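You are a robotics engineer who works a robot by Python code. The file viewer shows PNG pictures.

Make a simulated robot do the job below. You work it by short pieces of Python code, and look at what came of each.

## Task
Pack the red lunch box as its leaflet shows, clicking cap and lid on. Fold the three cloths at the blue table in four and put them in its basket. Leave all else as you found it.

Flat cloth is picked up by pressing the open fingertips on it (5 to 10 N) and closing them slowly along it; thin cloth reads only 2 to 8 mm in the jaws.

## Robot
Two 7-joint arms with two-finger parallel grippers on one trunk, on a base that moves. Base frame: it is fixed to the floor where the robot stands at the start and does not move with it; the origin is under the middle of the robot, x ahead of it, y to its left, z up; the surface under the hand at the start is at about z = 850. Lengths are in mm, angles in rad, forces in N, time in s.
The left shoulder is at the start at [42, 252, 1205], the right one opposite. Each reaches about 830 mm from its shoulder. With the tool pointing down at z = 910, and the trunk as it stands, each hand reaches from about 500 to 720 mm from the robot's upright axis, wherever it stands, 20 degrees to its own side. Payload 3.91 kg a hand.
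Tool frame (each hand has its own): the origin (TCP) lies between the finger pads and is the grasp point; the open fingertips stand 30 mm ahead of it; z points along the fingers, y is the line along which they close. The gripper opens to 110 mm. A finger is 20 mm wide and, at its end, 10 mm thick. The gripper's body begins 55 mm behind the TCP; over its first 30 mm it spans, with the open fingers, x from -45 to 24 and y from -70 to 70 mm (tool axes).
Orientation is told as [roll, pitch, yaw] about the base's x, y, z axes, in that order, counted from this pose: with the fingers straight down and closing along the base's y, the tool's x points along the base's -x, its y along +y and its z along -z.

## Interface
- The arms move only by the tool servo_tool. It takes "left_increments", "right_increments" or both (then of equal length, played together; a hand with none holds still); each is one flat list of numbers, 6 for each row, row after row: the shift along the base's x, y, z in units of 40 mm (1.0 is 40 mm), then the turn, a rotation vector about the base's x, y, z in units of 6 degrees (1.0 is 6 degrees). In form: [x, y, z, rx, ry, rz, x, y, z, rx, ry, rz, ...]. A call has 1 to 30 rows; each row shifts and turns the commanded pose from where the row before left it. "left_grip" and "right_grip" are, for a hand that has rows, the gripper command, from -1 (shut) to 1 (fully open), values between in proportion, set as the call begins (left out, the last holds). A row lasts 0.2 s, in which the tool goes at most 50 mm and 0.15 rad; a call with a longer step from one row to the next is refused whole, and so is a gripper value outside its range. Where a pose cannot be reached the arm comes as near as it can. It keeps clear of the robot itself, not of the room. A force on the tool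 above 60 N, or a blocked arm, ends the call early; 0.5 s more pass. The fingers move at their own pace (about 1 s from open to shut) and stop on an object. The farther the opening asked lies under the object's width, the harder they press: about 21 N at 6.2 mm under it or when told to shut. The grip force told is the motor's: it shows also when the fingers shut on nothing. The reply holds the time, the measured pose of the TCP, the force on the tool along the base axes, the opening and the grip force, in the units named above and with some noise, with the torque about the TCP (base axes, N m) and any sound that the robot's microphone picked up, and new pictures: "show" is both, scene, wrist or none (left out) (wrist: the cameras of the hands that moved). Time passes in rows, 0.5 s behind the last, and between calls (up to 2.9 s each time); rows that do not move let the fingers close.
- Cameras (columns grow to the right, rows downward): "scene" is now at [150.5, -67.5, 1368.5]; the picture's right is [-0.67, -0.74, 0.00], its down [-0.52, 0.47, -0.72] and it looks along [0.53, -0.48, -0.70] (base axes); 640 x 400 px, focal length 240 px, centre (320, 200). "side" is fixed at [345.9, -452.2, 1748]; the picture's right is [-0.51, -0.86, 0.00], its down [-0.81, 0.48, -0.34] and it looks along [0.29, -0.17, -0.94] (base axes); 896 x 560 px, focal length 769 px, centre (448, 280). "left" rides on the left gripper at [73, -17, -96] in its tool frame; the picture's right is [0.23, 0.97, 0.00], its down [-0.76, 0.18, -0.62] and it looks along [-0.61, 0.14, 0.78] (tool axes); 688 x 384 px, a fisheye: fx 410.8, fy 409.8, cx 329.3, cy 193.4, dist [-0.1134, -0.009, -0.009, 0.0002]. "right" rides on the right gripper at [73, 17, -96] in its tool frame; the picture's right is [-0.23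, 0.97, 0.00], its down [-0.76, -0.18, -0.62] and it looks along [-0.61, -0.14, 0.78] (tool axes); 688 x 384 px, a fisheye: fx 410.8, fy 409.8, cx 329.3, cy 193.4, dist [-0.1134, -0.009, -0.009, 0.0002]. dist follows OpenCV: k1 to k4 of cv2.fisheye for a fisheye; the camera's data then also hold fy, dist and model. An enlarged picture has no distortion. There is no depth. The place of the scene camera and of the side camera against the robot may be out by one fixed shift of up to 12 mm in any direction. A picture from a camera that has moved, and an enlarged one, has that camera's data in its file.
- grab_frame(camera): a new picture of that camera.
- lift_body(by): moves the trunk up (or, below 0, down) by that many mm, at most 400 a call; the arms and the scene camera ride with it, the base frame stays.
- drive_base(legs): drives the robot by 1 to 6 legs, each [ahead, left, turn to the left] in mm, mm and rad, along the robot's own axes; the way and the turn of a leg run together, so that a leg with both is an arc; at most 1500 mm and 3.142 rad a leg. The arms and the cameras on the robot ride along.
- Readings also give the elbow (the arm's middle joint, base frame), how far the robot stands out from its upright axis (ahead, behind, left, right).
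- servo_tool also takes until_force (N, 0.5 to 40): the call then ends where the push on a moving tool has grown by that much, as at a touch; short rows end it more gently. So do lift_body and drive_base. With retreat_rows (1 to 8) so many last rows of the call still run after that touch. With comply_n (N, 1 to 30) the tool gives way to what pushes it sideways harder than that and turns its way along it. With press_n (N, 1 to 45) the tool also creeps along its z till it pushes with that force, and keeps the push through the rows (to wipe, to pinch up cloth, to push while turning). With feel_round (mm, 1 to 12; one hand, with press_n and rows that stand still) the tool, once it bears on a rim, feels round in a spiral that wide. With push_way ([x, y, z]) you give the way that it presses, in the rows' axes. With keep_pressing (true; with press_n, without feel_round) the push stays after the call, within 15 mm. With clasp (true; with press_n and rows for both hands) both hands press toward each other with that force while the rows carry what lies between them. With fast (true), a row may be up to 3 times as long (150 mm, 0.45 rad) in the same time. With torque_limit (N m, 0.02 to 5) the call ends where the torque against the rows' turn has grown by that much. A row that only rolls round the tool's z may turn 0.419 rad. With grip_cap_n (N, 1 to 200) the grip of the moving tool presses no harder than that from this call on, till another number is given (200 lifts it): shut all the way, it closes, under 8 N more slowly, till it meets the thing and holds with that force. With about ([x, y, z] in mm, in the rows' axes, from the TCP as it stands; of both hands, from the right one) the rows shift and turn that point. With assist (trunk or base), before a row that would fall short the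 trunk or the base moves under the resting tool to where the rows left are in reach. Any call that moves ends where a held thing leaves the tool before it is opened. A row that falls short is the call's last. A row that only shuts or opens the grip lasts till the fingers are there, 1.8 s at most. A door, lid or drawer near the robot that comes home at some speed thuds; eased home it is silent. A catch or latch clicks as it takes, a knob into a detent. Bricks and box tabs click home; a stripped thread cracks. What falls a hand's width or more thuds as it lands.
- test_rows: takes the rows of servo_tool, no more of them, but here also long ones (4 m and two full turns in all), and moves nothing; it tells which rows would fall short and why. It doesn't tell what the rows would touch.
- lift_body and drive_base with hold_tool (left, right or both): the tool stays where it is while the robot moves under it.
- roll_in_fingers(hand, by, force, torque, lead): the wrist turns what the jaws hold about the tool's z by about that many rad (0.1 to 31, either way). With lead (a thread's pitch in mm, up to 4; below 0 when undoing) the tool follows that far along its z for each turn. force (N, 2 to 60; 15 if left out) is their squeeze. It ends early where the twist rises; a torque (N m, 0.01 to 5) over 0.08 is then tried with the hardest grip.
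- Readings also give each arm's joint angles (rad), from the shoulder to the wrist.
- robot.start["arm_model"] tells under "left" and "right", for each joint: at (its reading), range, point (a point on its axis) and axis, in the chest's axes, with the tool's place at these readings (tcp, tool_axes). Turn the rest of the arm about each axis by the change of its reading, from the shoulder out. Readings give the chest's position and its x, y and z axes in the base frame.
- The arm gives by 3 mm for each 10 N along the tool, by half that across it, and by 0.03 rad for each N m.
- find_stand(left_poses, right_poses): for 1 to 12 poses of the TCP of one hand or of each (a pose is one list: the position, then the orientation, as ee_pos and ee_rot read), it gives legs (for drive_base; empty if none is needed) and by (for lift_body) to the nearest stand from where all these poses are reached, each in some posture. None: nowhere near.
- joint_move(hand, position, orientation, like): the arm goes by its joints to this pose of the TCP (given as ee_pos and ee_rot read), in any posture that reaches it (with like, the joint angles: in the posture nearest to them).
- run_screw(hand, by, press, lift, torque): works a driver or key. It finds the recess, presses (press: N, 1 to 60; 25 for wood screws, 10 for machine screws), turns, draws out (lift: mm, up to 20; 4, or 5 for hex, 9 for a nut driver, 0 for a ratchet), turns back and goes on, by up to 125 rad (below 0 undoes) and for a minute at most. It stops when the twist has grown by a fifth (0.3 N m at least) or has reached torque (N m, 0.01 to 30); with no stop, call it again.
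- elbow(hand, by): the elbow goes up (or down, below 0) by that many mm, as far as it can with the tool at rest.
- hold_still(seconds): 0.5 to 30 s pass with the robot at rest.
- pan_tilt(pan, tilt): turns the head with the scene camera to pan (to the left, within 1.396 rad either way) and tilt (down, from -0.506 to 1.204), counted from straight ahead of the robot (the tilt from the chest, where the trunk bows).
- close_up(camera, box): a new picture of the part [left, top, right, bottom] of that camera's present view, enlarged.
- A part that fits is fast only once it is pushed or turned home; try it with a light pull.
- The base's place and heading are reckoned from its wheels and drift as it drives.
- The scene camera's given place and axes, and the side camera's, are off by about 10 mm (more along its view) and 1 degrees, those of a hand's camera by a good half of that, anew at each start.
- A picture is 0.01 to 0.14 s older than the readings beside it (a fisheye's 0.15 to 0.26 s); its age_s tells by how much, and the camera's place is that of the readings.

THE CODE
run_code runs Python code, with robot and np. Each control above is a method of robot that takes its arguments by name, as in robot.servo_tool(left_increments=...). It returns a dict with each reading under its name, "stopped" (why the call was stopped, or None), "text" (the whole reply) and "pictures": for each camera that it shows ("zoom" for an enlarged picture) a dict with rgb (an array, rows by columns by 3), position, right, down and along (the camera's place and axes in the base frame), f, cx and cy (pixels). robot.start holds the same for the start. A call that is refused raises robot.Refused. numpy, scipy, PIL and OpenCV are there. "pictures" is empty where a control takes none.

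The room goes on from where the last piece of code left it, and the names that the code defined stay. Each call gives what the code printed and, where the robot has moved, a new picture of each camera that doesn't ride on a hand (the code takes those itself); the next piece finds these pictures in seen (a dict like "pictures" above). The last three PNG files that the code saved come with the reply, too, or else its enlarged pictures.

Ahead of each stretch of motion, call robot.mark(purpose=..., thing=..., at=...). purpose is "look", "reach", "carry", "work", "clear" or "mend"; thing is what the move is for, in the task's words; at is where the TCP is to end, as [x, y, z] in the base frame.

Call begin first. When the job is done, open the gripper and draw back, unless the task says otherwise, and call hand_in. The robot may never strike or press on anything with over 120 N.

Request:
begin()

```text
The code runs in /workdir/runs/start0.
clock: 0.0
left_ee_pos: [422.7, -84.0, 1068.8]
left_ee_rot: [-0.003, 0.0, -0.002]
left_wrist_force: [0.0, 0.0, 0.0]
left_wrist_torque: [0.0, 0.0, 0.0]
left_width: 109.9
left_gripper_force: 0.1
left_joint angles: [1.749, -0.054, -1.234, 1.496, -1.756, 1.895, -1.651]
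left_elbow: [371.0, 205.9, 1164.9]
right_ee_pos: [305.1, -387.5, 1107.4]
right_ee_rot: [0.0, 0.0, -0.004]
right_wrist_force: [0.0, 0.0, 0.0]
right_wrist_torque: [0.0, 0.0, 0.0]
right_width: 109.9
right_gripper_force: 0.0
right_joint angles: [-0.019, 1.623, 0.667, 2.325, -1.314, 1.766, -2.335]
right_elbow: [75.8, -583.1, 1230.2]
trunk travel left (down, up): [-461.0, 54.0]
robot x, y, heading: [2.0, -1.6, 0.001]
stands out: [470.0, 280.0, 310.0, 650.0]
chest position: [23.0, 0.2, 1211.1]
chest axes: [[0.9463, 0.0, -0.3232], [0.0, 1.0, 0.0], [0.3232, 0.0, 0.9463]]
head pan, tilt: [-0.731, 0.773]
at 0 s; pictures: scene, side
```

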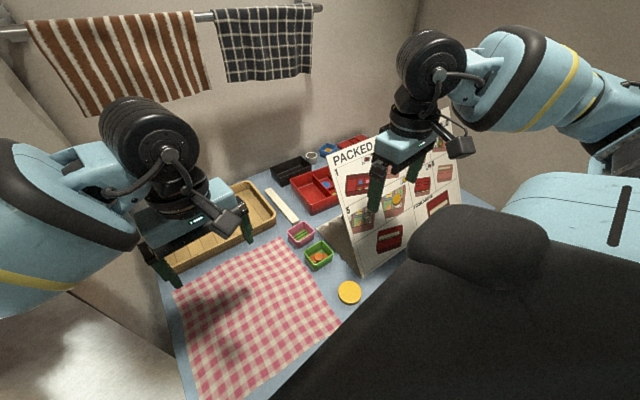

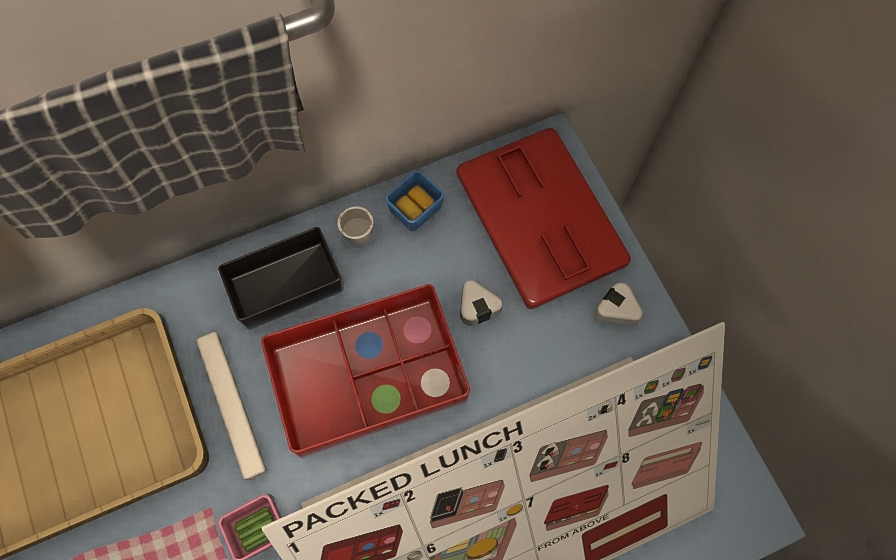

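```python
import numpy as np, cv2
from PIL import Image
print(robot.start.keys())
for k,v in robot.start.items():
    if k not in('pictures','text'): print(k,v)
for k,p in robot.start['pictures'].items():
    print(k,{a:b for a,b in p.items() if a!='rgb'},p['rgb'].shape)
r=robot.close_up(camera='side',box=[260,300,740,560])
Image.fromarray(r['pictures']['zoom']['rgb']).save('a.png')
print(r['text'])
r=robot.close_up(camera='scene',box=[310,110,480,290])
Image.fromarray(r['pictures']['zoom']['rgb']).save('b.png')
print(r['pictures']['zoom']['rgb'].shape)
```

```text
dict_keys(['stopped', 'text', 'clock', 'left_ee_pos', 'left_ee_rot', 'left_wrist_force', 'left_wrist_torque', 'left_width', 'left_gripper_force', 'left_joint angles', 'left_elbow', 'right_ee_pos', 'right_ee_rot', 'right_wrist_force', 'right_wrist_torque', 'right_width', 'right_gripper_force', 'right_joint angles', 'right_elbow', 'trunk travel left (down, up)', 'robot x, y, heading', 'stands out', 'chest position', 'chest axes', 'head pan, tilt', 'pictures', 'arm_model'])
stopped None
clock 0.0
left_ee_pos [422.7, -84.0, 1068.8]
left_ee_rot [-0.003, 0.0, -0.002]
left_wrist_force [0.0, 0.0, 0.0]
left_wrist_torque [0.0, 0.0, 0.0]
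left_width 109.9
left_gripper_force 0.1
left_joint angles [1.749, -0.054, -1.234, 1.496, -1.756, 1.895, -1.651]
left_elbow [371.0, 205.9, 1164.9]
right_ee_pos [305.1, -387.5, 1107.4]
right_ee_rot [0.0, 0.0, -0.004]
right_wrist_force [0.0, 0.0, 0.0]
right_wrist_torque [0.0, 0.0, 0.0]
right_width 109.9
right_gripper_force 0.0
right_joint angles [-0.019, 1.623, 0.667, 2.325, -1.314, 1.766, -2.335]
right_elbow [75.8, -583.1, 1230.2]
trunk travel left (down, up) [-461.0, 54.0]
robot x, y, heading [2.0, -1.6, 0.001]
stands out [470.0, 280.0, 310.0, 650.0]
chest position [23.0, 0.2, 1211.1]
chest axes [[0.9463, 0.0, -0.3232], [0.0, 1.0, 0.0], [0.3232, 0.0, 0.9463]]
head pan, tilt [-0.731, 0.773]
arm_model {'left': {'at': [1.74969, -0.05393, -1.23395, 1.4961, -1.75615, 1.89613, -1.65056], 'range': [[-1.15192, 2.96706], [-0.40143, 2.56563], [-2.56563, 2.56563], [0.03491, 2.51327], [-2.86234, 2.86234], [-2.00713, 2.00713], [-3.00197, 3.00197]], 'point': [[20.0, 182.0, 0.0], [20.0, 252.0, 0.0], [118.1, 246.6, 17.7], [343.8, 205.8, 68.6], [370.0, 113.5, 105.5], [362.6, -83.7, 174.2], [380.4, -83.8, 122.1]], 'axis': [[0.0, -1.0, 0.0], [-0.1778, 0.0, 0.9841], [-0.9826, 0.0539, -0.1776], [0.1503, -0.3301, -0.9319], [0.0352, 0.9438, -0.3286], [0.9434, 0.0771, 0.3226], [-0.3238, 0.0029, 0.9461]], 'slides': [False, False, False, False, False, False, False], 'tcp': [424.1, -84.2, -5.6], 'tool_axes': [[-0.9461, 0.0025, -0.3238], [0.0033, 1.0, -0.0019], [0.3238, -0.0029, -0.9461]]}, 'right': {'at': [-0.02007, 1.62246, 0.66741, 2.32408, -1.31388, 1.76645, -2.33438], 'range': [[-1.15192, 2.96706], [-0.40143, 2.56563], [-2.56563, 2.56563], [0.03491, 2.51327], [-2.86234, 2.86234], [-2.00713, 2.00713], [-3.00197, 3.00197]], 'point': [[20.0, -182.0, 0.0], [20.0, -252.0, 0.0], [20.1, -351.7, 5.2],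 [44.3, -583.4, 35.2], [117.8, -535.1, 88.4], [239.2, -387.6, 172.8], [257.0, -387.5, 120.8]], 'axis': [[0.0, -1.0, 0.0], [-0.9998, 0.0, 0.0201], [0.001, -0.9987, 0.0516], [-0.6031, 0.0405, 0.7966], [0.5811, 0.7065, 0.404], [-0.6817, 0.6937, -0.2325], [0.323, 0.0003, -0.9464]], 'slides': [False, False, False, False, False, False, False], 'tcp': [300.6, -387.5, -7.0], 'tool_axes': [[-0.9464, 0.003, -0.323], [0.0027, 1.0, 0.0013], [0.323, 0.0003, -0.9464]]}}
scene {'position': array([ 150.5,  -67.5, 1368.5]), 'right': array([-0.6672, -0.7449,  0.    ]), 'down': array([-0.5201,  0.4659, -0.7158]), 'along': array([ 0.5332, -0.4776, -0.6983]), 'f': 239.5, 'cx': 320.0, 'cy': 200.0, 'age_s': 0.031} (400, 640, 3)
right {'position': array([ 232.2, -370. , 1202.7]), 'right': array([ 2.312e-01,  9.729e-01, -4.000e-04]), 'down': array([ 0.7603, -0.1804,  0.624 ]), 'along': array([ 0.6069, -0.1446, -0.7815]), 'f': 410.8, 'cx': 329.3, 'cy': 193.4, 'fy': 409.8, 'dist': array([-0.1134, -0.009 , -0.009 ,  0.0002]), 'model': 'fisheye', 'age_s': 0.215} (384, 688, 3)
left {'position': array([ 350. , -100.6, 1165.2]), 'right': array([-0.2238,  0.9746, -0.0042]), 'down': array([0.7613, 0.1775, 0.6237]), 'along': array([ 0.6086,  0.1364, -0.7816]), 'f': 410.8, 'cx': 329.3, 'cy': 193.4, 'fy': 409.8, 'dist': array([-0.1134, -0.009 , -0.009 ,  0.0002]), 'model': 'fisheye', 'age_s': 0.168} (384, 688, 3)
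side {'position': array([ 345.9, -452.2, 1748. ]), 'right': array([-0.5069, -0.862 ,  0.    ]), 'down': array([-0.8114,  0.4772, -0.3375]), 'along': array([ 0.2909, -0.1711, -0.9413]), 'f': 769.3, 'cx': 448.0, 'cy': 280.0, 'age_s': 0.037} (560, 896, 3)
1.87 times; it has an f, cx and cy of its own
(400, 640, 3)
at 0 s; pictures: a.png, b.png
```

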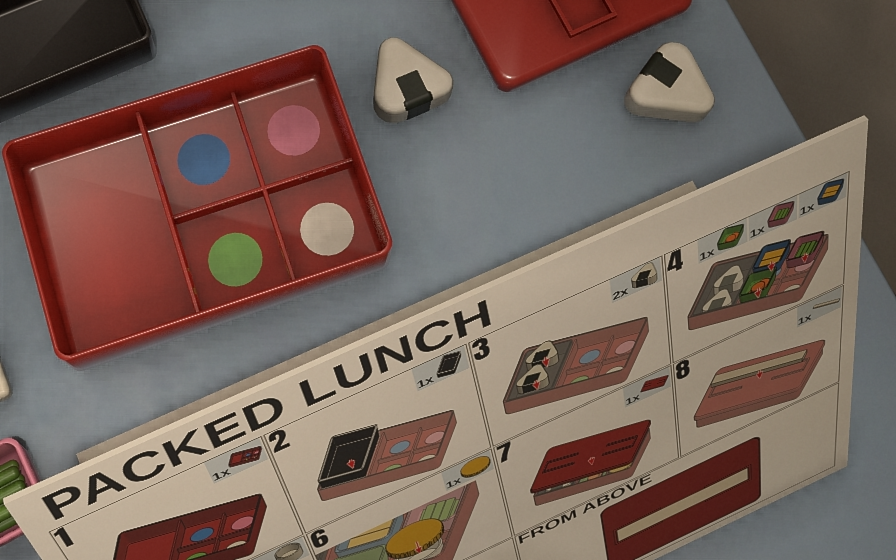

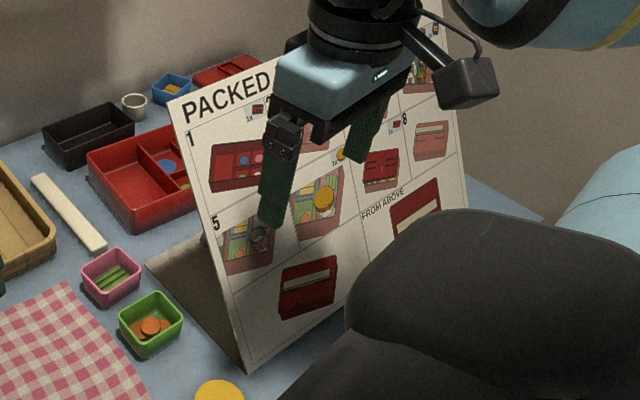

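```python
def save(im,n): Image.fromarray(im).save(n)
r=robot.grab_frame(camera='right'); save(r['pictures']['right']['rgb'],'a.png')
r=robot.grab_frame(camera='left'); save(r['pictures']['left']['rgb'],'b.png')
r=robot.close_up(camera='side',box=[500,370,740,520]); save(r['pictures']['zoom']['rgb'],'c.png')
```

```text
at 0 s; pictures: a.png, b.png, c.png
```

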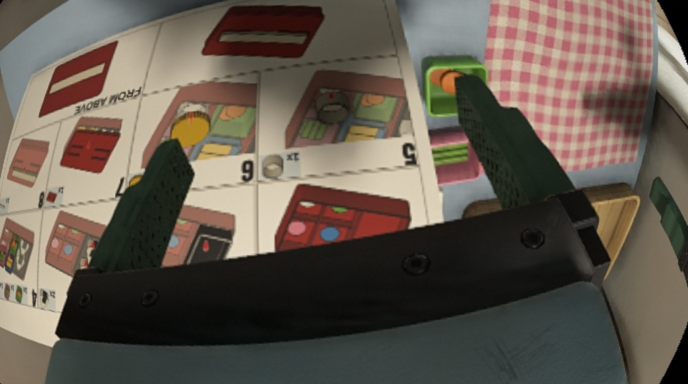

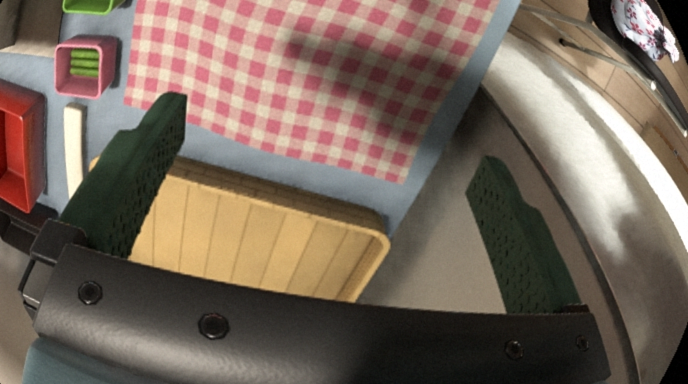

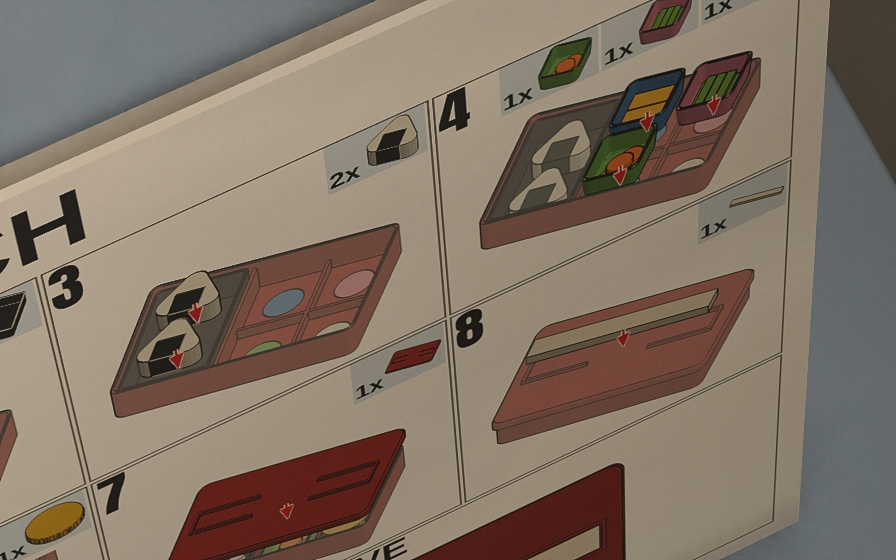

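```python
r=robot.close_up(camera='right',box=[130,0,450,200]); save(r['pictures']['zoom']['rgb'][::-1,::-1].copy(),'a.png')
r=robot.close_up(camera='right',box=[0,20,260,280]); save(r['pictures']['zoom']['rgb'][::-1,::-1].copy(),'b.png')
r=robot.close_up(camera='scene',box=[335,165,435,265]); save(r['pictures']['zoom']['rgb'],'c.png')
```

```text
at 0 s; pictures: a.png, b.png, c.png
```

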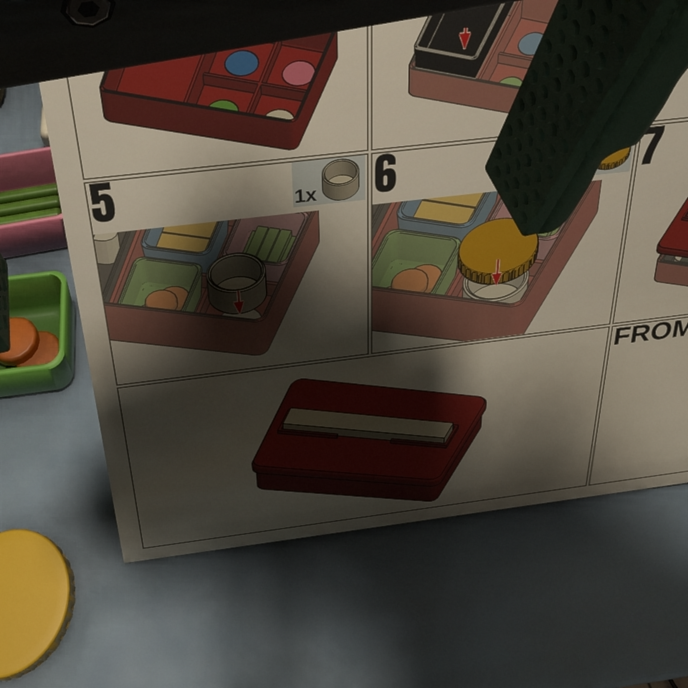

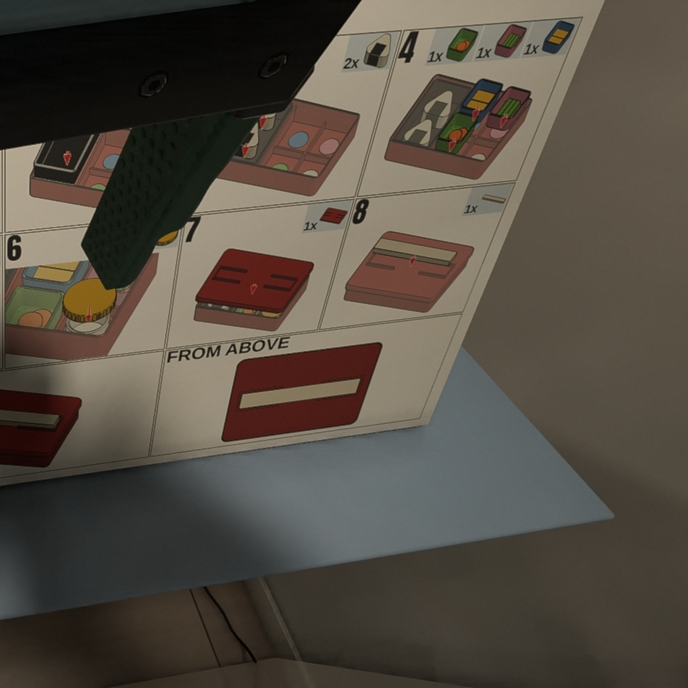

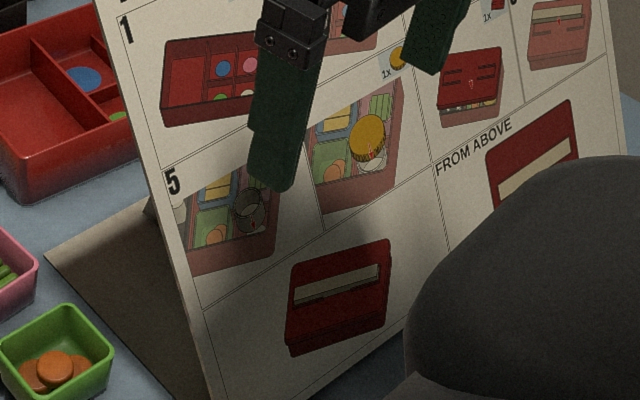

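```python
def ray(p,u,v):
    if p.get('model')=='fisheye':
        K=np.array([[p['f'],0,p['cx']],[0,p['fy'],p['cy']],[0,0,1.]])
        x,y=cv2.fisheye.undistortPoints(np.array([[[u,v]]],float),K,np.array(p['dist'],float))[0,0]
    else:
        x=(u-p['cx'])/p['f']; y=(v-p['cy'])/p.get('fy',p['f'])
    d=x*np.array(p['right'])+y*np.array(p['down'])+np.array(p['along'])
    return d/np.linalg.norm(d)
def onz(p,u,v,z):
    d=ray(p,u,v); o=np.array(p['position']); return o+d*(z-o[2])/d[2]
def proj(p,P):
    P=np.asarray(P,float); D=P-np.array(p['position'])
    x=D@np.array(p['right']); y=D@np.array(p['down']); z=D@np.array(p['along'])
    if p.get('model')=='fisheye':
        r=np.hypot(x,y)+1e-9; th=np.arctan2(r,z); k=p['dist']
        td=th*(1+k[0]*th**2+k[1]*th**4+k[2]*th**6+k[3]*th**8)
        td=np.where(th>1.3,10,td)
        return np.stack([p['cx']+p['f']*td*x/r,p['cy']+p['fy']*td*y/r],-1)
    z=np.where(z<1,1e-3,z)
    return np.stack([p['cx']+p['f']*x/z,p['cy']+p.get('fy',p['f'])*y/z],-1)
def tri(obs):
    A=np.zeros((3,3));b=np.zeros(3)
    for p,u,v in obs:
        d=ray(p,u,v);M=np.eye(3)-np.outer(d,d);A+=M;b+=M@np.array(p['position'])
    X=np.linalg.solve(A,b)
    res=[np.linalg.norm(np.cross(X-np.array(p['position']),ray(p,u,v))) for p,u,v in obs]
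    return X.round(1),np.round(res,1)
def ortho(p,z,xr,yr,s=1.0,grid=50):
    # picture: up = +x, left = +y
    xs=np.arange(xr[1],xr[0],-1/s); ys=np.arange(yr[1],yr[0],-1/s)
    X,Y=np.meshgrid(xs,ys,indexing='ij')
    uv=proj(p,np.stack([X,Y,np.full_like(X,z)],-1)).astype(np.float32)
    im=cv2.remap(p['rgb'],uv[...,0],uv[...,1],cv2.INTER_CUBIC)
    im=np.ascontiguousarray(im)
    if grid:
        ov=im.copy()
        for x in range(int(np.ceil(xr[0]/grid)*grid),int(xr[1])+1,grid):
            r=int(round((xr[1]-x)*s)); cv2.line(ov,(0,r),(im.shape[1],r),(255,255,0),1)
        for y in range(int(np.ceil(yr[0]/grid)*grid),int(yr[1])+1,grid):
            c=int(round((yr[1]-y)*s)); cv2.line(ov,(c,0),(c,im.shape[0]),(255,255,0),1)
        im=cv2.addWeighted(im,0.75,ov,0.25,0)
        for x in range(int(np.ceil(xr[0]/grid)*grid),int(xr[1])+1,grid):
            r=int(round((xr[1]-x)*s)); cv2.putText(im,str(x),(2,r-2),0,0.38,(0,255,255),1)
        for y in range(int(np.ceil(yr[0]/grid)*grid),int(yr[1])+1,grid):
            c=int(round((yr[1]-y)*s)); cv2.putText(im,str(y),(c+2,12),0,0.38,(0,255,255),1)
    return im
S0=robot.start['pictures']
save(ortho(S0['side'],850,(150,850),(-1000,100),1.0),'a.png')
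sc=robot.close_up(camera='scene',box=[120,100,480,400])['pictures']['zoom']
save(ortho(sc,850,(100,850),(-900,200),1.0),'b.png')
save(ortho(S0['left'],850,(100,850),(-900,200),1.0),'c.png')
```

```text
at 0 s; pictures: a.png, b.png, c.png
```

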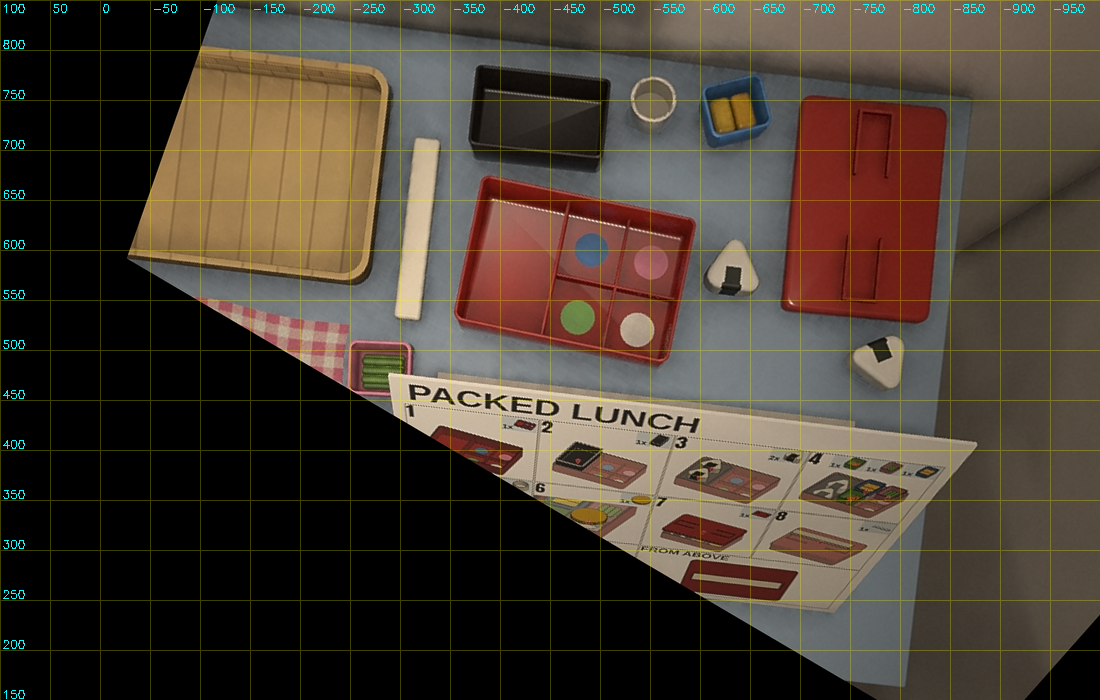

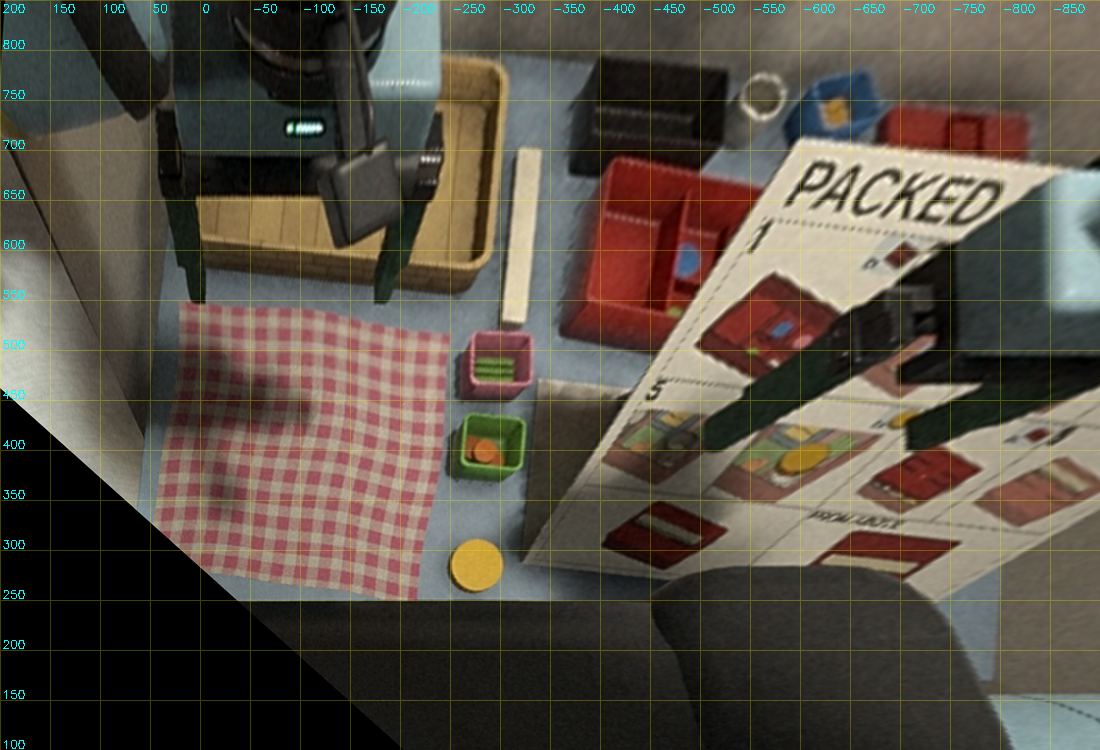

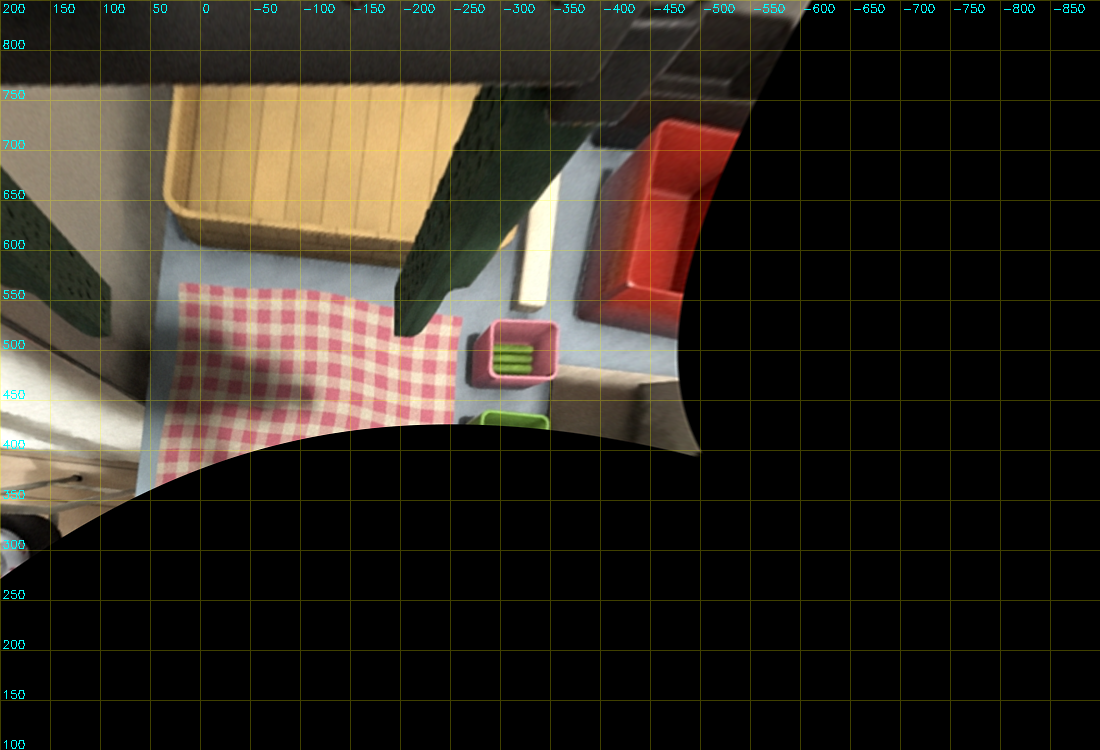

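```python
robot.mark(purpose='look',thing='blue table and its surroundings',at=[305,-387,1107])
r=robot.pan_tilt(pan=-1.39,tilt=0.55); H1=r['pictures']['scene']; save(H1['rgb'],'a.png')
r=robot.pan_tilt(pan=0.55,tilt=0.55); H2=r['pictures']['scene']; save(H2['rgb'],'b.png')
r=robot.pan_tilt(pan=-0.3,tilt=0.3); H3=r['pictures']['scene']; save(H3['rgb'],'c.png')
print(r['text'])
for H in (H1,H2,H3): print({a:b for a,b in H.items() if a!='rgb'})
```

```text
clock: 5.3
left_ee_pos: [422.7, -84.0, 1068.8]
left_ee_rot: [-0.003, 0.0, -0.002]
left_wrist_force: [-0.1, 0.0, 0.1]
left_wrist_torque: [0.0, -0.01, 0.0]
left_width: 109.9
left_gripper_force: 0.0
left_joint angles: [1.749, -0.054, -1.234, 1.496, -1.756, 1.895, -1.651]
left_elbow: [371.0, 205.9, 1164.9]
right_ee_pos: [305.1, -387.5, 1107.4]
right_ee_rot: [0.0, 0.0, -0.004]
right_wrist_force: [0.0, 0.0, 0.0]
right_wrist_torque: [0.0, 0.01, 0.0]
right_width: 109.9
right_gripper_force: 0.1
right_joint angles: [-0.021, 1.623, 0.667, 2.325, -1.314, 1.766, -2.335]
right_elbow: [75.8, -583.1, 1230.2]
trunk travel left (down, up): [-461.0, 54.0]
robot x, y, heading: [2.0, -1.6, 0.001]
stands out: [470.0, 280.0, 310.0, 650.0]
chest position: [23.0, 0.2, 1211.1]
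chest axes: [[0.9463, 0.0, -0.3232], [0.0, 1.0, 0.0], [0.3232, 0.0, 0.9463]]
head pan, tilt: [-0.298, 0.298]
{'position': array([  95.6, -110.9, 1392.2]), 'right': array([-0.9832, -0.1827,  0.    ]), 'down': array([-0.0959,  0.5159, -0.8513]), 'along': array([ 0.1556, -0.8369, -0.5247]), 'f': 239.5, 'cx': 320.0, 'cy': 200.0, 'age_s': 0.044}
{'position': array([ 171.3,   59. , 1392.5]), 'right': array([ 0.5226, -0.8526,  0.    ]), 'down': array([-0.4456, -0.2731, -0.8526]), 'along': array([ 0.7269,  0.4455, -0.5226]), 'f': 239.5, 'cx': 320.0, 'cy': 200.0, 'age_s': 0.044}
{'position': array([ 189. ,  -35.1, 1421.7]), 'right': array([-0.2948, -0.9555,  0.    ]), 'down': array([-0.2816,  0.0869, -0.9556]), 'along': array([ 0.9131, -0.2817, -0.2947]), 'f': 239.5, 'cx': 320.0, 'cy': 200.0, 'age_s': 0.054}
at 5 s; pictures: scene, side, a.png, b.png, c.png
```

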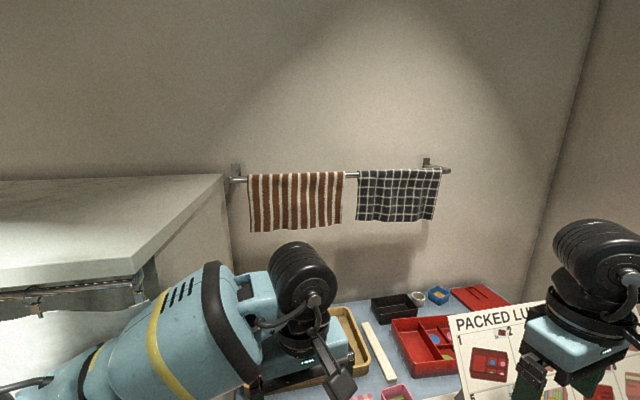

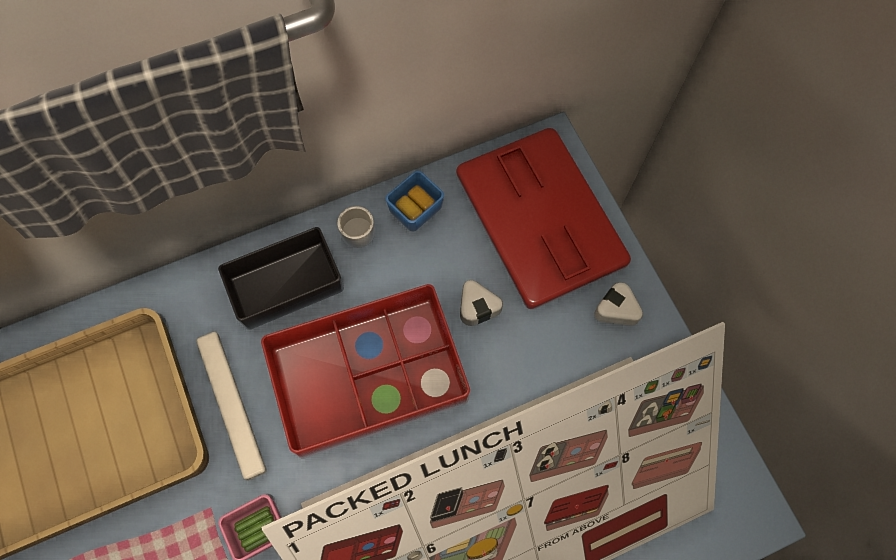

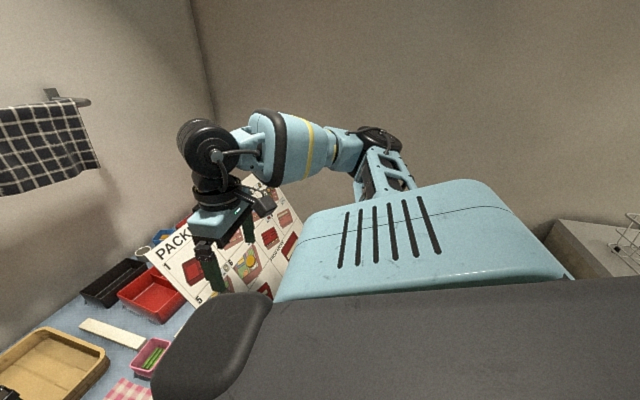

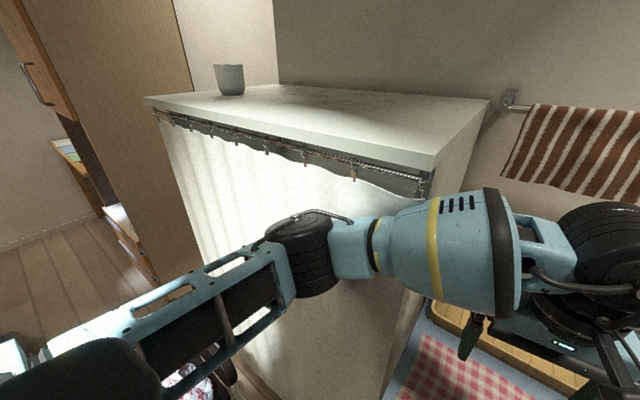

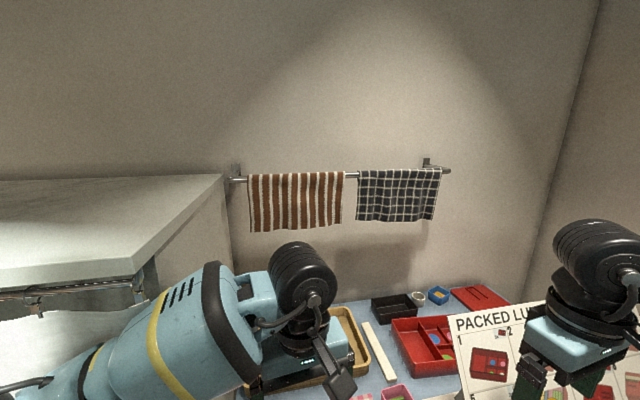

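```python
SC0=S0['scene'];SD=S0['side']
print('cab front',tri([(H2,435,153),(H3,131,256)]))
print('cab back',tri([(H2,490,100),(H3,222,174)]))
print('rail L',tri([(H2,503,106),(H3,231,180)]))
print('brown TL',tri([(H2,533,104),(H3,248,174),(SC0,27,20)]))
print('brown TR',tri([(H3,344,172),(SC0,192,10)]))
print('brown BL',tri([(H2,501,177),(H3,250,232)]))
print('brown BR',tri([(H3,342,221),(SC0,211,88)]))
print('dark TR',tri([(H3,441,169),(SC0,312,4),(SD,281,15),(H1,74,101)]))
print('dark BR',tri([(H3,433,219),(SC0,312,74),(SD,304,151),(H1,100,168)]))
print('dark BL',tri([(H3,356,221),(SC0,227,83)]))
print('dark TL',tri([(H3,358,170),(SC0,212,8)]))
print('leaf TL',tri([(H3,448,315),(SC0,327,153),(SD,262,524),(H1,145,254)]))
print('leaf TR',tri([(SC0,452,106),(SD,725,322)]))
print('leaf BL',tri([(SC0,362,278),(S0['right'],397,10)]))
print('table BR',tri([(SD,566,113),(H3,478,283)]))
z=robot.close_up(camera='scene',box=[220,130,460,280])['pictures']['zoom'];save(z['rgb'],'a.png');Z3=z
z=robot.close_up(camera='side',box=[0,0,400,250])['pictures']['zoom'];save(z['rgb'],'b.png')
z=robot.close_up(camera='scene',box=[320,260,544,400])['pictures']['zoom'];save(z['rgb'],'c.png');Z3b=z
```

```text
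cab front (array([ 444.3,   81.6, 1300.4]), array([1.1, 1.1]))
cab back (array([ 900.5,   32.3, 1296. ]), array([2., 2.]))
rail L (array([ 832.8,    7.1, 1293.2]), array([4., 4.]))
brown TL (array([ 810.4,  -36.4, 1307.5]), array([0.8, 1.3, 0.6]))
brown TR (array([ 766.4, -279.6, 1306.6]), array([0.3, 0.3]))
brown BL (array([ 770.1,  -29.6, 1166.2]), array([0.3, 0.3]))
brown BR (array([ 771.5, -276.1, 1162.6]), array([4.8, 4.8]))
dark TR (array([ 703.4, -536.4, 1308.1]), array([4. , 3.1, 6.9, 8.1]))
dark BR (array([ 684.5, -514.1, 1168.9]), array([7.9, 7.1, 4.1, 2.9]))
dark BL (array([ 729.6, -300.2, 1177.4]), array([3.1, 3.1]))
dark TL (array([ 789.6, -330.8, 1305. ]), array([0.2, 0.2]))
leaf TL (array([ 438.3, -341.2, 1110.8]), array([5.1, 2.4, 4.3, 6. ]))
leaf TR (array([ 389.4, -760.3, 1098.6]), array([0.2, 0.2]))
leaf BL (array([ 306.5, -329. ,  837.5]), array([14.8, 14.8]))
table BR (array([ 770.7, -880.6,  824. ]), array([11.3, 11.3]))
at 5 s; pictures: a.png, b.png, c.png
```

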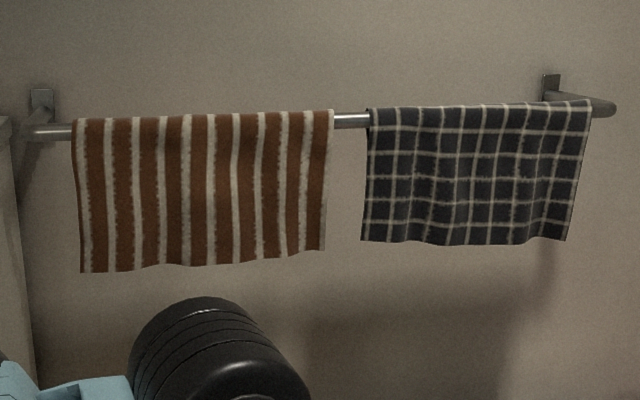

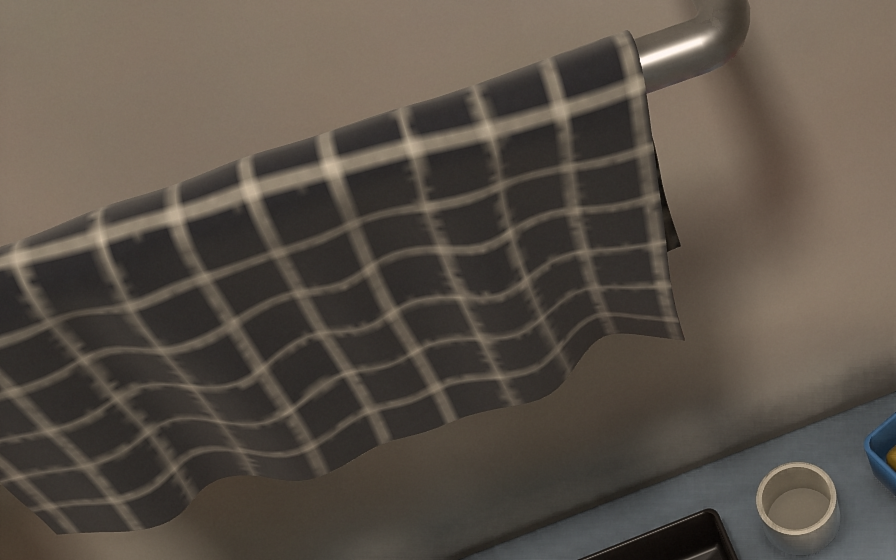

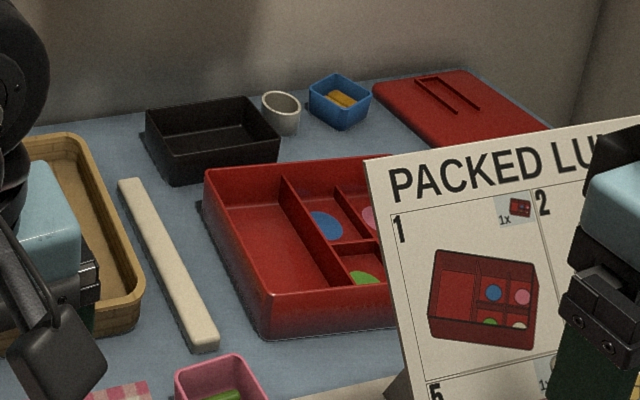

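```python
z=robot.close_up(camera='right',box=[100,0,560,10])['pictures']['zoom'];save(z['rgb'][::-1,::-1].copy(),'a.png');ZR=z
print({a:b for a,b in z.items() if a!='rgb'})
z=robot.close_up(camera='left',box=[150,0,688,10])['pictures']['zoom'];save(z['rgb'][::-1,::-1].copy(),'b.png');ZL=z
print({a:b for a,b in z.items() if a!='rgb'})
pts=dict(tray=[722,-437,890,0,0,0],pot=[738,-548,885,0,0,0],blue=[727,-628,885,0,0,0],lid=[633,-757,880,0,0,0],oni1=[578,-630,882,0,0,0],oni2=[485,-772,882,0,0,0],box=[577,-470,885,0,0,0],cap=[285,-275,880,0,0,0],green=[400,-285,885,0,0,0],pink=[480,-285,885,0,0,0],stick=[615,-318,880,0,0,0])
for k,v in pts.items():
    for h in('left','right'):
        try:
            r=robot.find_stand(**{h+'_poses':[v]}); print(k,h,r['text'].replace('\n',' | '))
        except Exception as e: print(k,h,e)
```

```text
{'position': array([ 232.2, -370. , 1202.7]), 'right': array([ 2.312e-01,  9.729e-01, -5.000e-04]), 'down': array([ 0.7604, -0.1803,  0.6239]), 'along': array([ 0.6069, -0.1446, -0.7815]), 'f': 442.8, 'cx': 342.3, 'cy': 598.3, 'age_s': 0.205}
{'position': array([ 350. , -100.6, 1165.2]), 'right': array([-0.2238,  0.9746, -0.0041]), 'down': array([0.7613, 0.1775, 0.6237]), 'along': array([ 0.6086,  0.1365, -0.7816]), 'f': 255.3, 'cx': 140.2, 'cy': 547.5, 'age_s': 0.191}
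tray left legs: [[0.0, -75.0, 0.0], [0.0, 0.0, -1.571]] | by: -100.0
tray right legs: [[0.0, -75.0, 0.0], [0.0, 0.0, 0.524]] | by: -100.0
pot left legs: None | by: None
pot right legs: None | by: None
blue left legs: None | by: None
blue right legs: None | by: None
lid left legs: None | by: None
lid right legs: None | by: None
oni1 left legs: [[0.0, -75.0, 0.0], [0.0, 0.0, -1.571]] | by: -200.0
oni1 right legs: [[0.0, -75.0, 0.0], [0.0, 0.0, 0.524]] | by: -100.0
oni2 left legs: None | by: None
oni2 right legs: [[0.0, -75.0, 0.0], [0.0, 0.0, 0.262]] | by: -100.0
box left legs: [[0.0, -75.0, 0.0], [0.0, 0.0, -1.571]] | by: 0.0
box right legs: [[0.0, -75.0, 0.0]] | by: -200.0
cap left legs: [[0.0, -75.0, 0.0], [0.0, 0.0, -0.262]] | by: 0.0
cap right legs: [] | by: 0.0
green left legs: [[0.0, -75.0, 0.0], [0.0, 0.0, -0.262]] | by: -100.0
green right legs: [] | by: 0.0
pink left legs: [[0.0, -75.0, 0.0], [0.0, 0.0, -0.524]] | by: -100.0
pink right legs: [] | by: 0.0
stick left legs: [[0.0, -75.0, 0.0], [0.0, 0.0, -1.047]] | by: 0.0
stick right legs: [[0.0, -75.0, 0.0], [0.0, 0.0, 0.262]] | by: -100.0
at 5 s; pictures: scene, side, a.png, b.png
```

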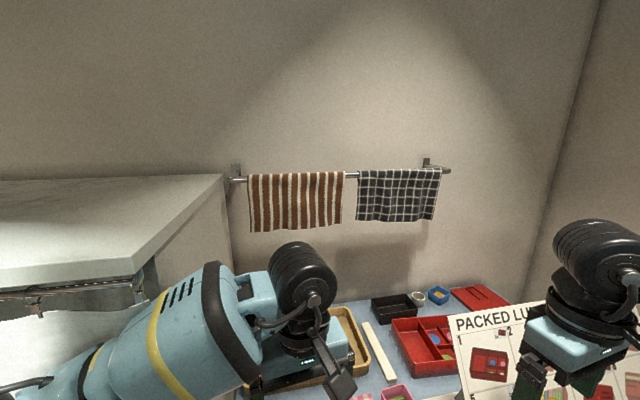

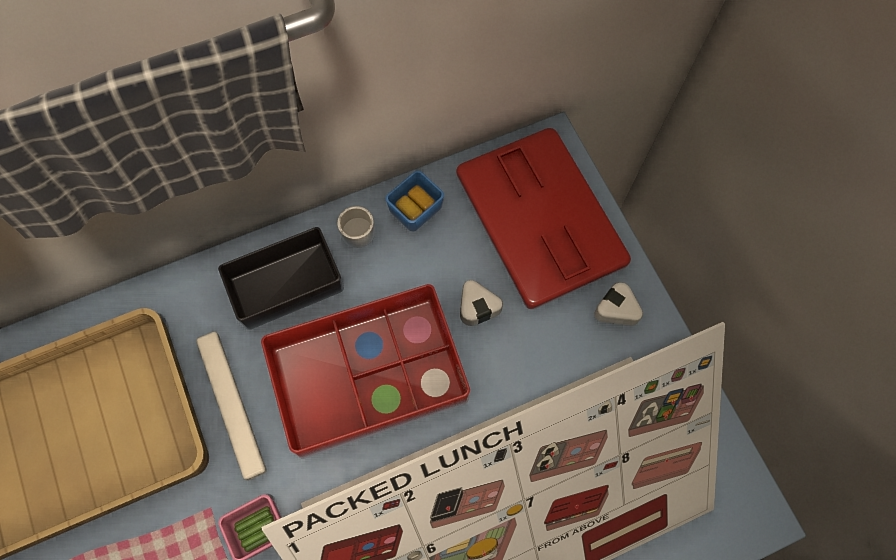

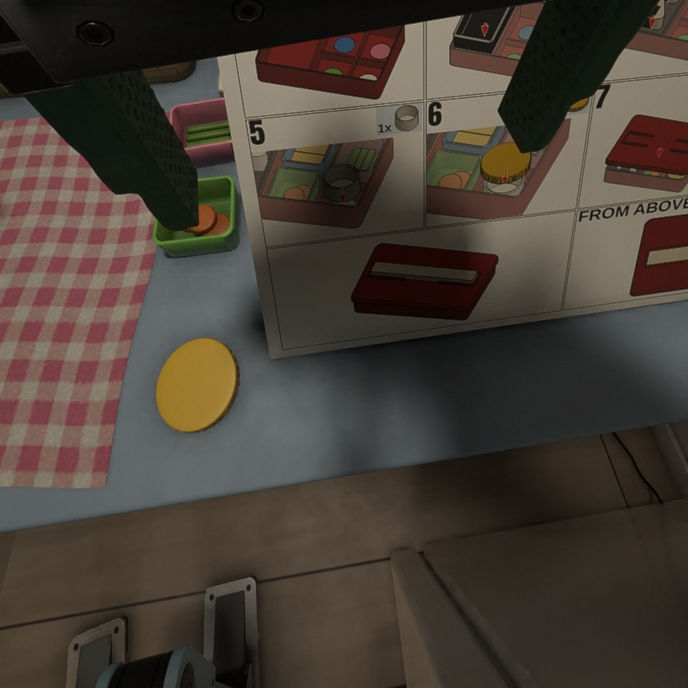

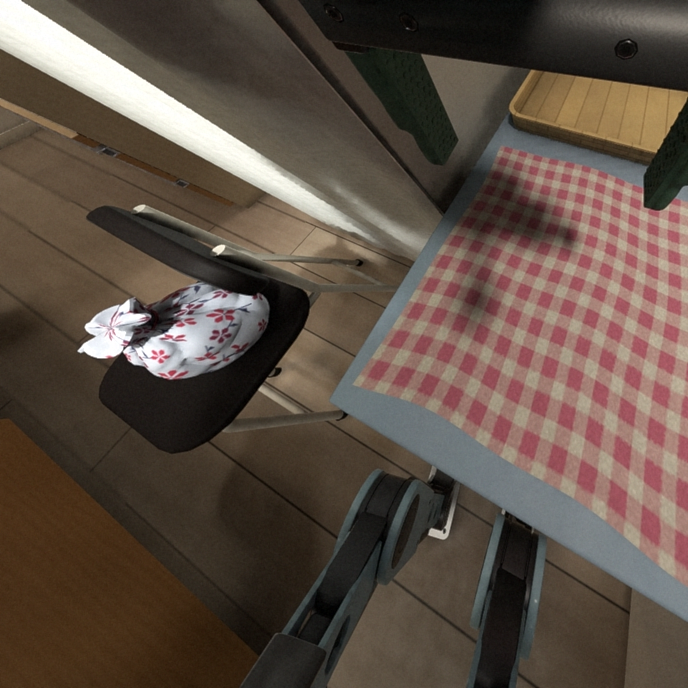

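```python
for z in (0,300,450,600,750,850):
    print(z,'corner',onz(ZR,687-392,687-549,z).round(),'edge',onz(ZR,0,687-500,z).round(),'e2',onz(ZR,687-404,0,z).round(),'L',onz(ZL,687-630,687-592,z).round(),onz(ZL,687-626,0,z).round(),'H1',onz(H1,557,220,z).round(),onz(H1,640,230,z).round())
print('feet',onz(ZR,687-230,687-580,0).round(),onz(ZR,687-100,687-620,0).round())
print('table front',[onz(ZR,687-u,687-v,850).round() for u,v in[(0,530),(300,487),(688,421)]],onz(ZL,687-332,687-400,850).round())
z=robot.close_up(camera='right',box=[0,0,688,10])['pictures']['zoom'];save(z['rgb'][::-1,::-1].copy(),'a.png');ZR2=z
r=robot.test_rows(right_increments=[(738-305)/40,(-548+387)/40,0,0,0,0, 0,0,(885-1107)/40,0,0,0]);print(r['text']); print(r.keys())
```

```text
0 corner [  57. -421.    0.] edge [  -14. -1015.     0.] e2 [-102. -393.    0.] L [ -63. -407.    0.] [-175. -401.    0.] H1 [-1833. -2388.     0.] [-2485. -2352.     0.]
300 corner [ 101. -409.  300.] edge [  48. -854.  300.] e2 [ -19. -387.  300.] L [  44. -328.  300.] [ -40. -324.  300.] H1 [-1417. -1898.   300.] [-1929. -1869.   300.]
450 corner [ 123. -402.  450.] edge [  78. -773.  450.] e2 [  23. -384.  450.] L [  97. -289.  450.] [  28. -285.  450.] H1 [-1210. -1652.   450.] [-1651. -1628.   450.]
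600 corner [ 144. -396.  600.] edge [ 109. -693.  600.] e2 [  65. -382.  600.] L [ 150. -249.  600.] [  95. -246.  600.] H1 [-1002. -1407.   600.] [-1373. -1386.   600.]
750 corner [ 166. -389.  750.] edge [ 140. -613.  750.] e2 [ 106. -379.  750.] L [ 203. -210.  750.] [ 163. -208.  750.] H1 [ -794. -1161.   750.] [-1095. -1145.   750.]
850 corner [ 181. -385.  850.] edge [ 160. -559.  850.] e2 [ 134. -377.  850.] L [ 238. -183.  850.] [ 208. -182.  850.] H1 [-656. -998.  850.] [-909. -984.  850.]
feet [  88. -119.    0.] [ 93. 109.   0.]
table front [array([ 240., -171.,  850.]), array([ 218., -340.,  850.]), array([ 192., -586.,  850.])] [271.  71. 850.]
right hand would fall short: row 1, 2 (row 1: joint 7 at its end (1 is at the shoulder); short by 181.0 mm and 0.0 rad; no clear posture reaches the last pose from here; it does with the base 200.0 mm ahead and 0.0 to the left; with assist the robot looks for a place from which the rows are in reach)
dict_keys(['stopped', 'text', 'right hand would fall short', 'pictures'])
at 5 s; pictures: scene, side, a.png
```

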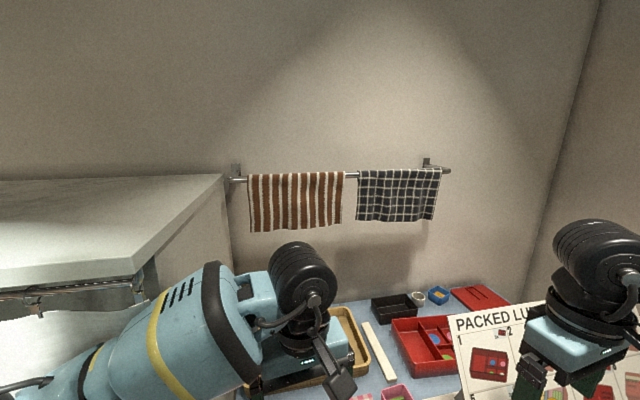

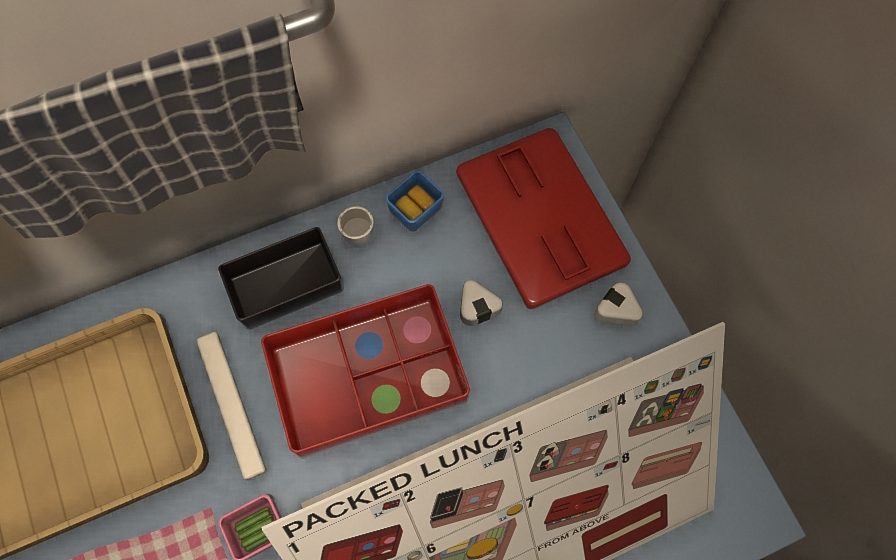

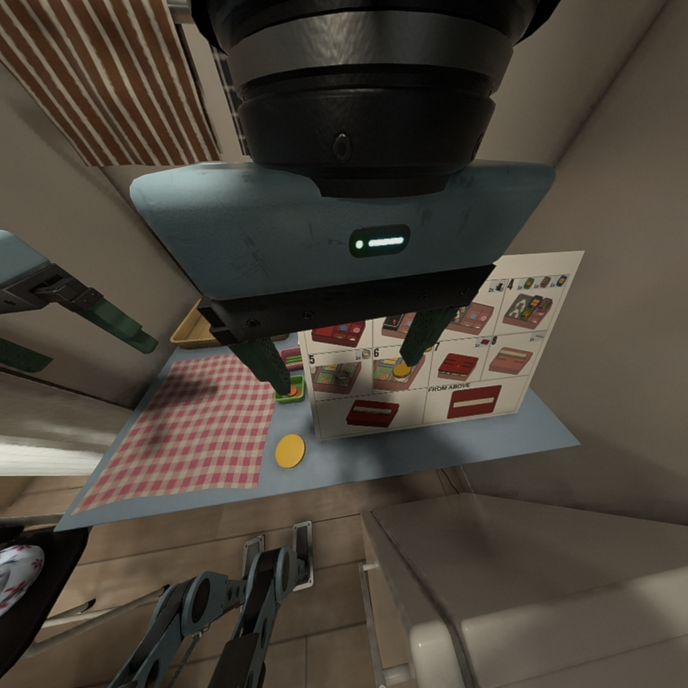

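```python
import time, os
print(os.cpu_count())
t=time.time()
for p in [[800,-250,900],[850,-250,900],[900,-250,900],[800,200,900],[900,200,900],[300,-900,1100],[300,-1000,1100],[0,-1000,1100],[0,-1100,1100],[0,1000,1100],[-1100,0,1000],[-1400,0,1000]]:
    yaw=np.arctan2(p[1],p[0])
    r=robot.find_stand(right_poses=[p+[0,0,float(yaw)]]); r2=robot.find_stand(left_poses=[p+[0,0,float(yaw)]])
    print(p,r['text'].replace('\n',' | '),' L:',r2['text'].replace('\n',' | '),round(time.time()-t,1))
```

```text
2
[800, -250, 900] legs: [[0.0, -75.0, 0.0], [0.0, 0.0, 1.047]] | by: -100.0  L: legs: [[0.0, -75.0, 0.0], [0.0, 0.0, -1.571]] | by: -100.0 0.6
[850, -250, 900] legs: [[0.0, -75.0, 0.0], [0.0, 0.0, 1.047]] | by: -100.0  L: legs: [[0.0, -75.0, 0.0], [0.0, 0.0, -1.571]] | by: -100.0 1.1
[900, -250, 900] legs: None | by: None  L: legs: None | by: None 1.6
[800, 200, 900] legs: [[0.0, 150.0, 0.0], [0.0, 0.0, 1.047]] | by: -100.0  L: legs: [[0.0, 150.0, 0.0], [0.0, 0.0, -1.047]] | by: -100.0 2.1
[900, 200, 900] legs: None | by: None  L: legs: None | by: None 2.7
[300, -900, 1100] legs: None | by: None  L: legs: None | by: None 3.1
[300, -1000, 1100] legs: None | by: None  L: legs: None | by: None 3.5
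[0, -1000, 1100] legs: None | by: None  L: legs: None | by: None 3.9
[0, -1100, 1100] legs: None | by: None  L: legs: None | by: None 4.2
[0, 1000, 1100] legs: [[300.0, 1050.0, 0.0]] | by: 0.0  L: legs: [[0.0, 150.0, 0.0]] | by: 0.0 4.7
[-1100, 0, 1000] legs: [[-750.0, 0.0, 0.0]] | by: 0.0  L: legs: [[-675.0, -75.0, 0.0]] | by: 0.0 5.1
[-1400, 0, 1000] legs: [[-1050.0, 0.0, 0.0]] | by: 0.0  L: legs: [[-1050.0, 0.0, 0.0]] | by: 0.0 5.4
at 5 s; pictures: scene, side
```

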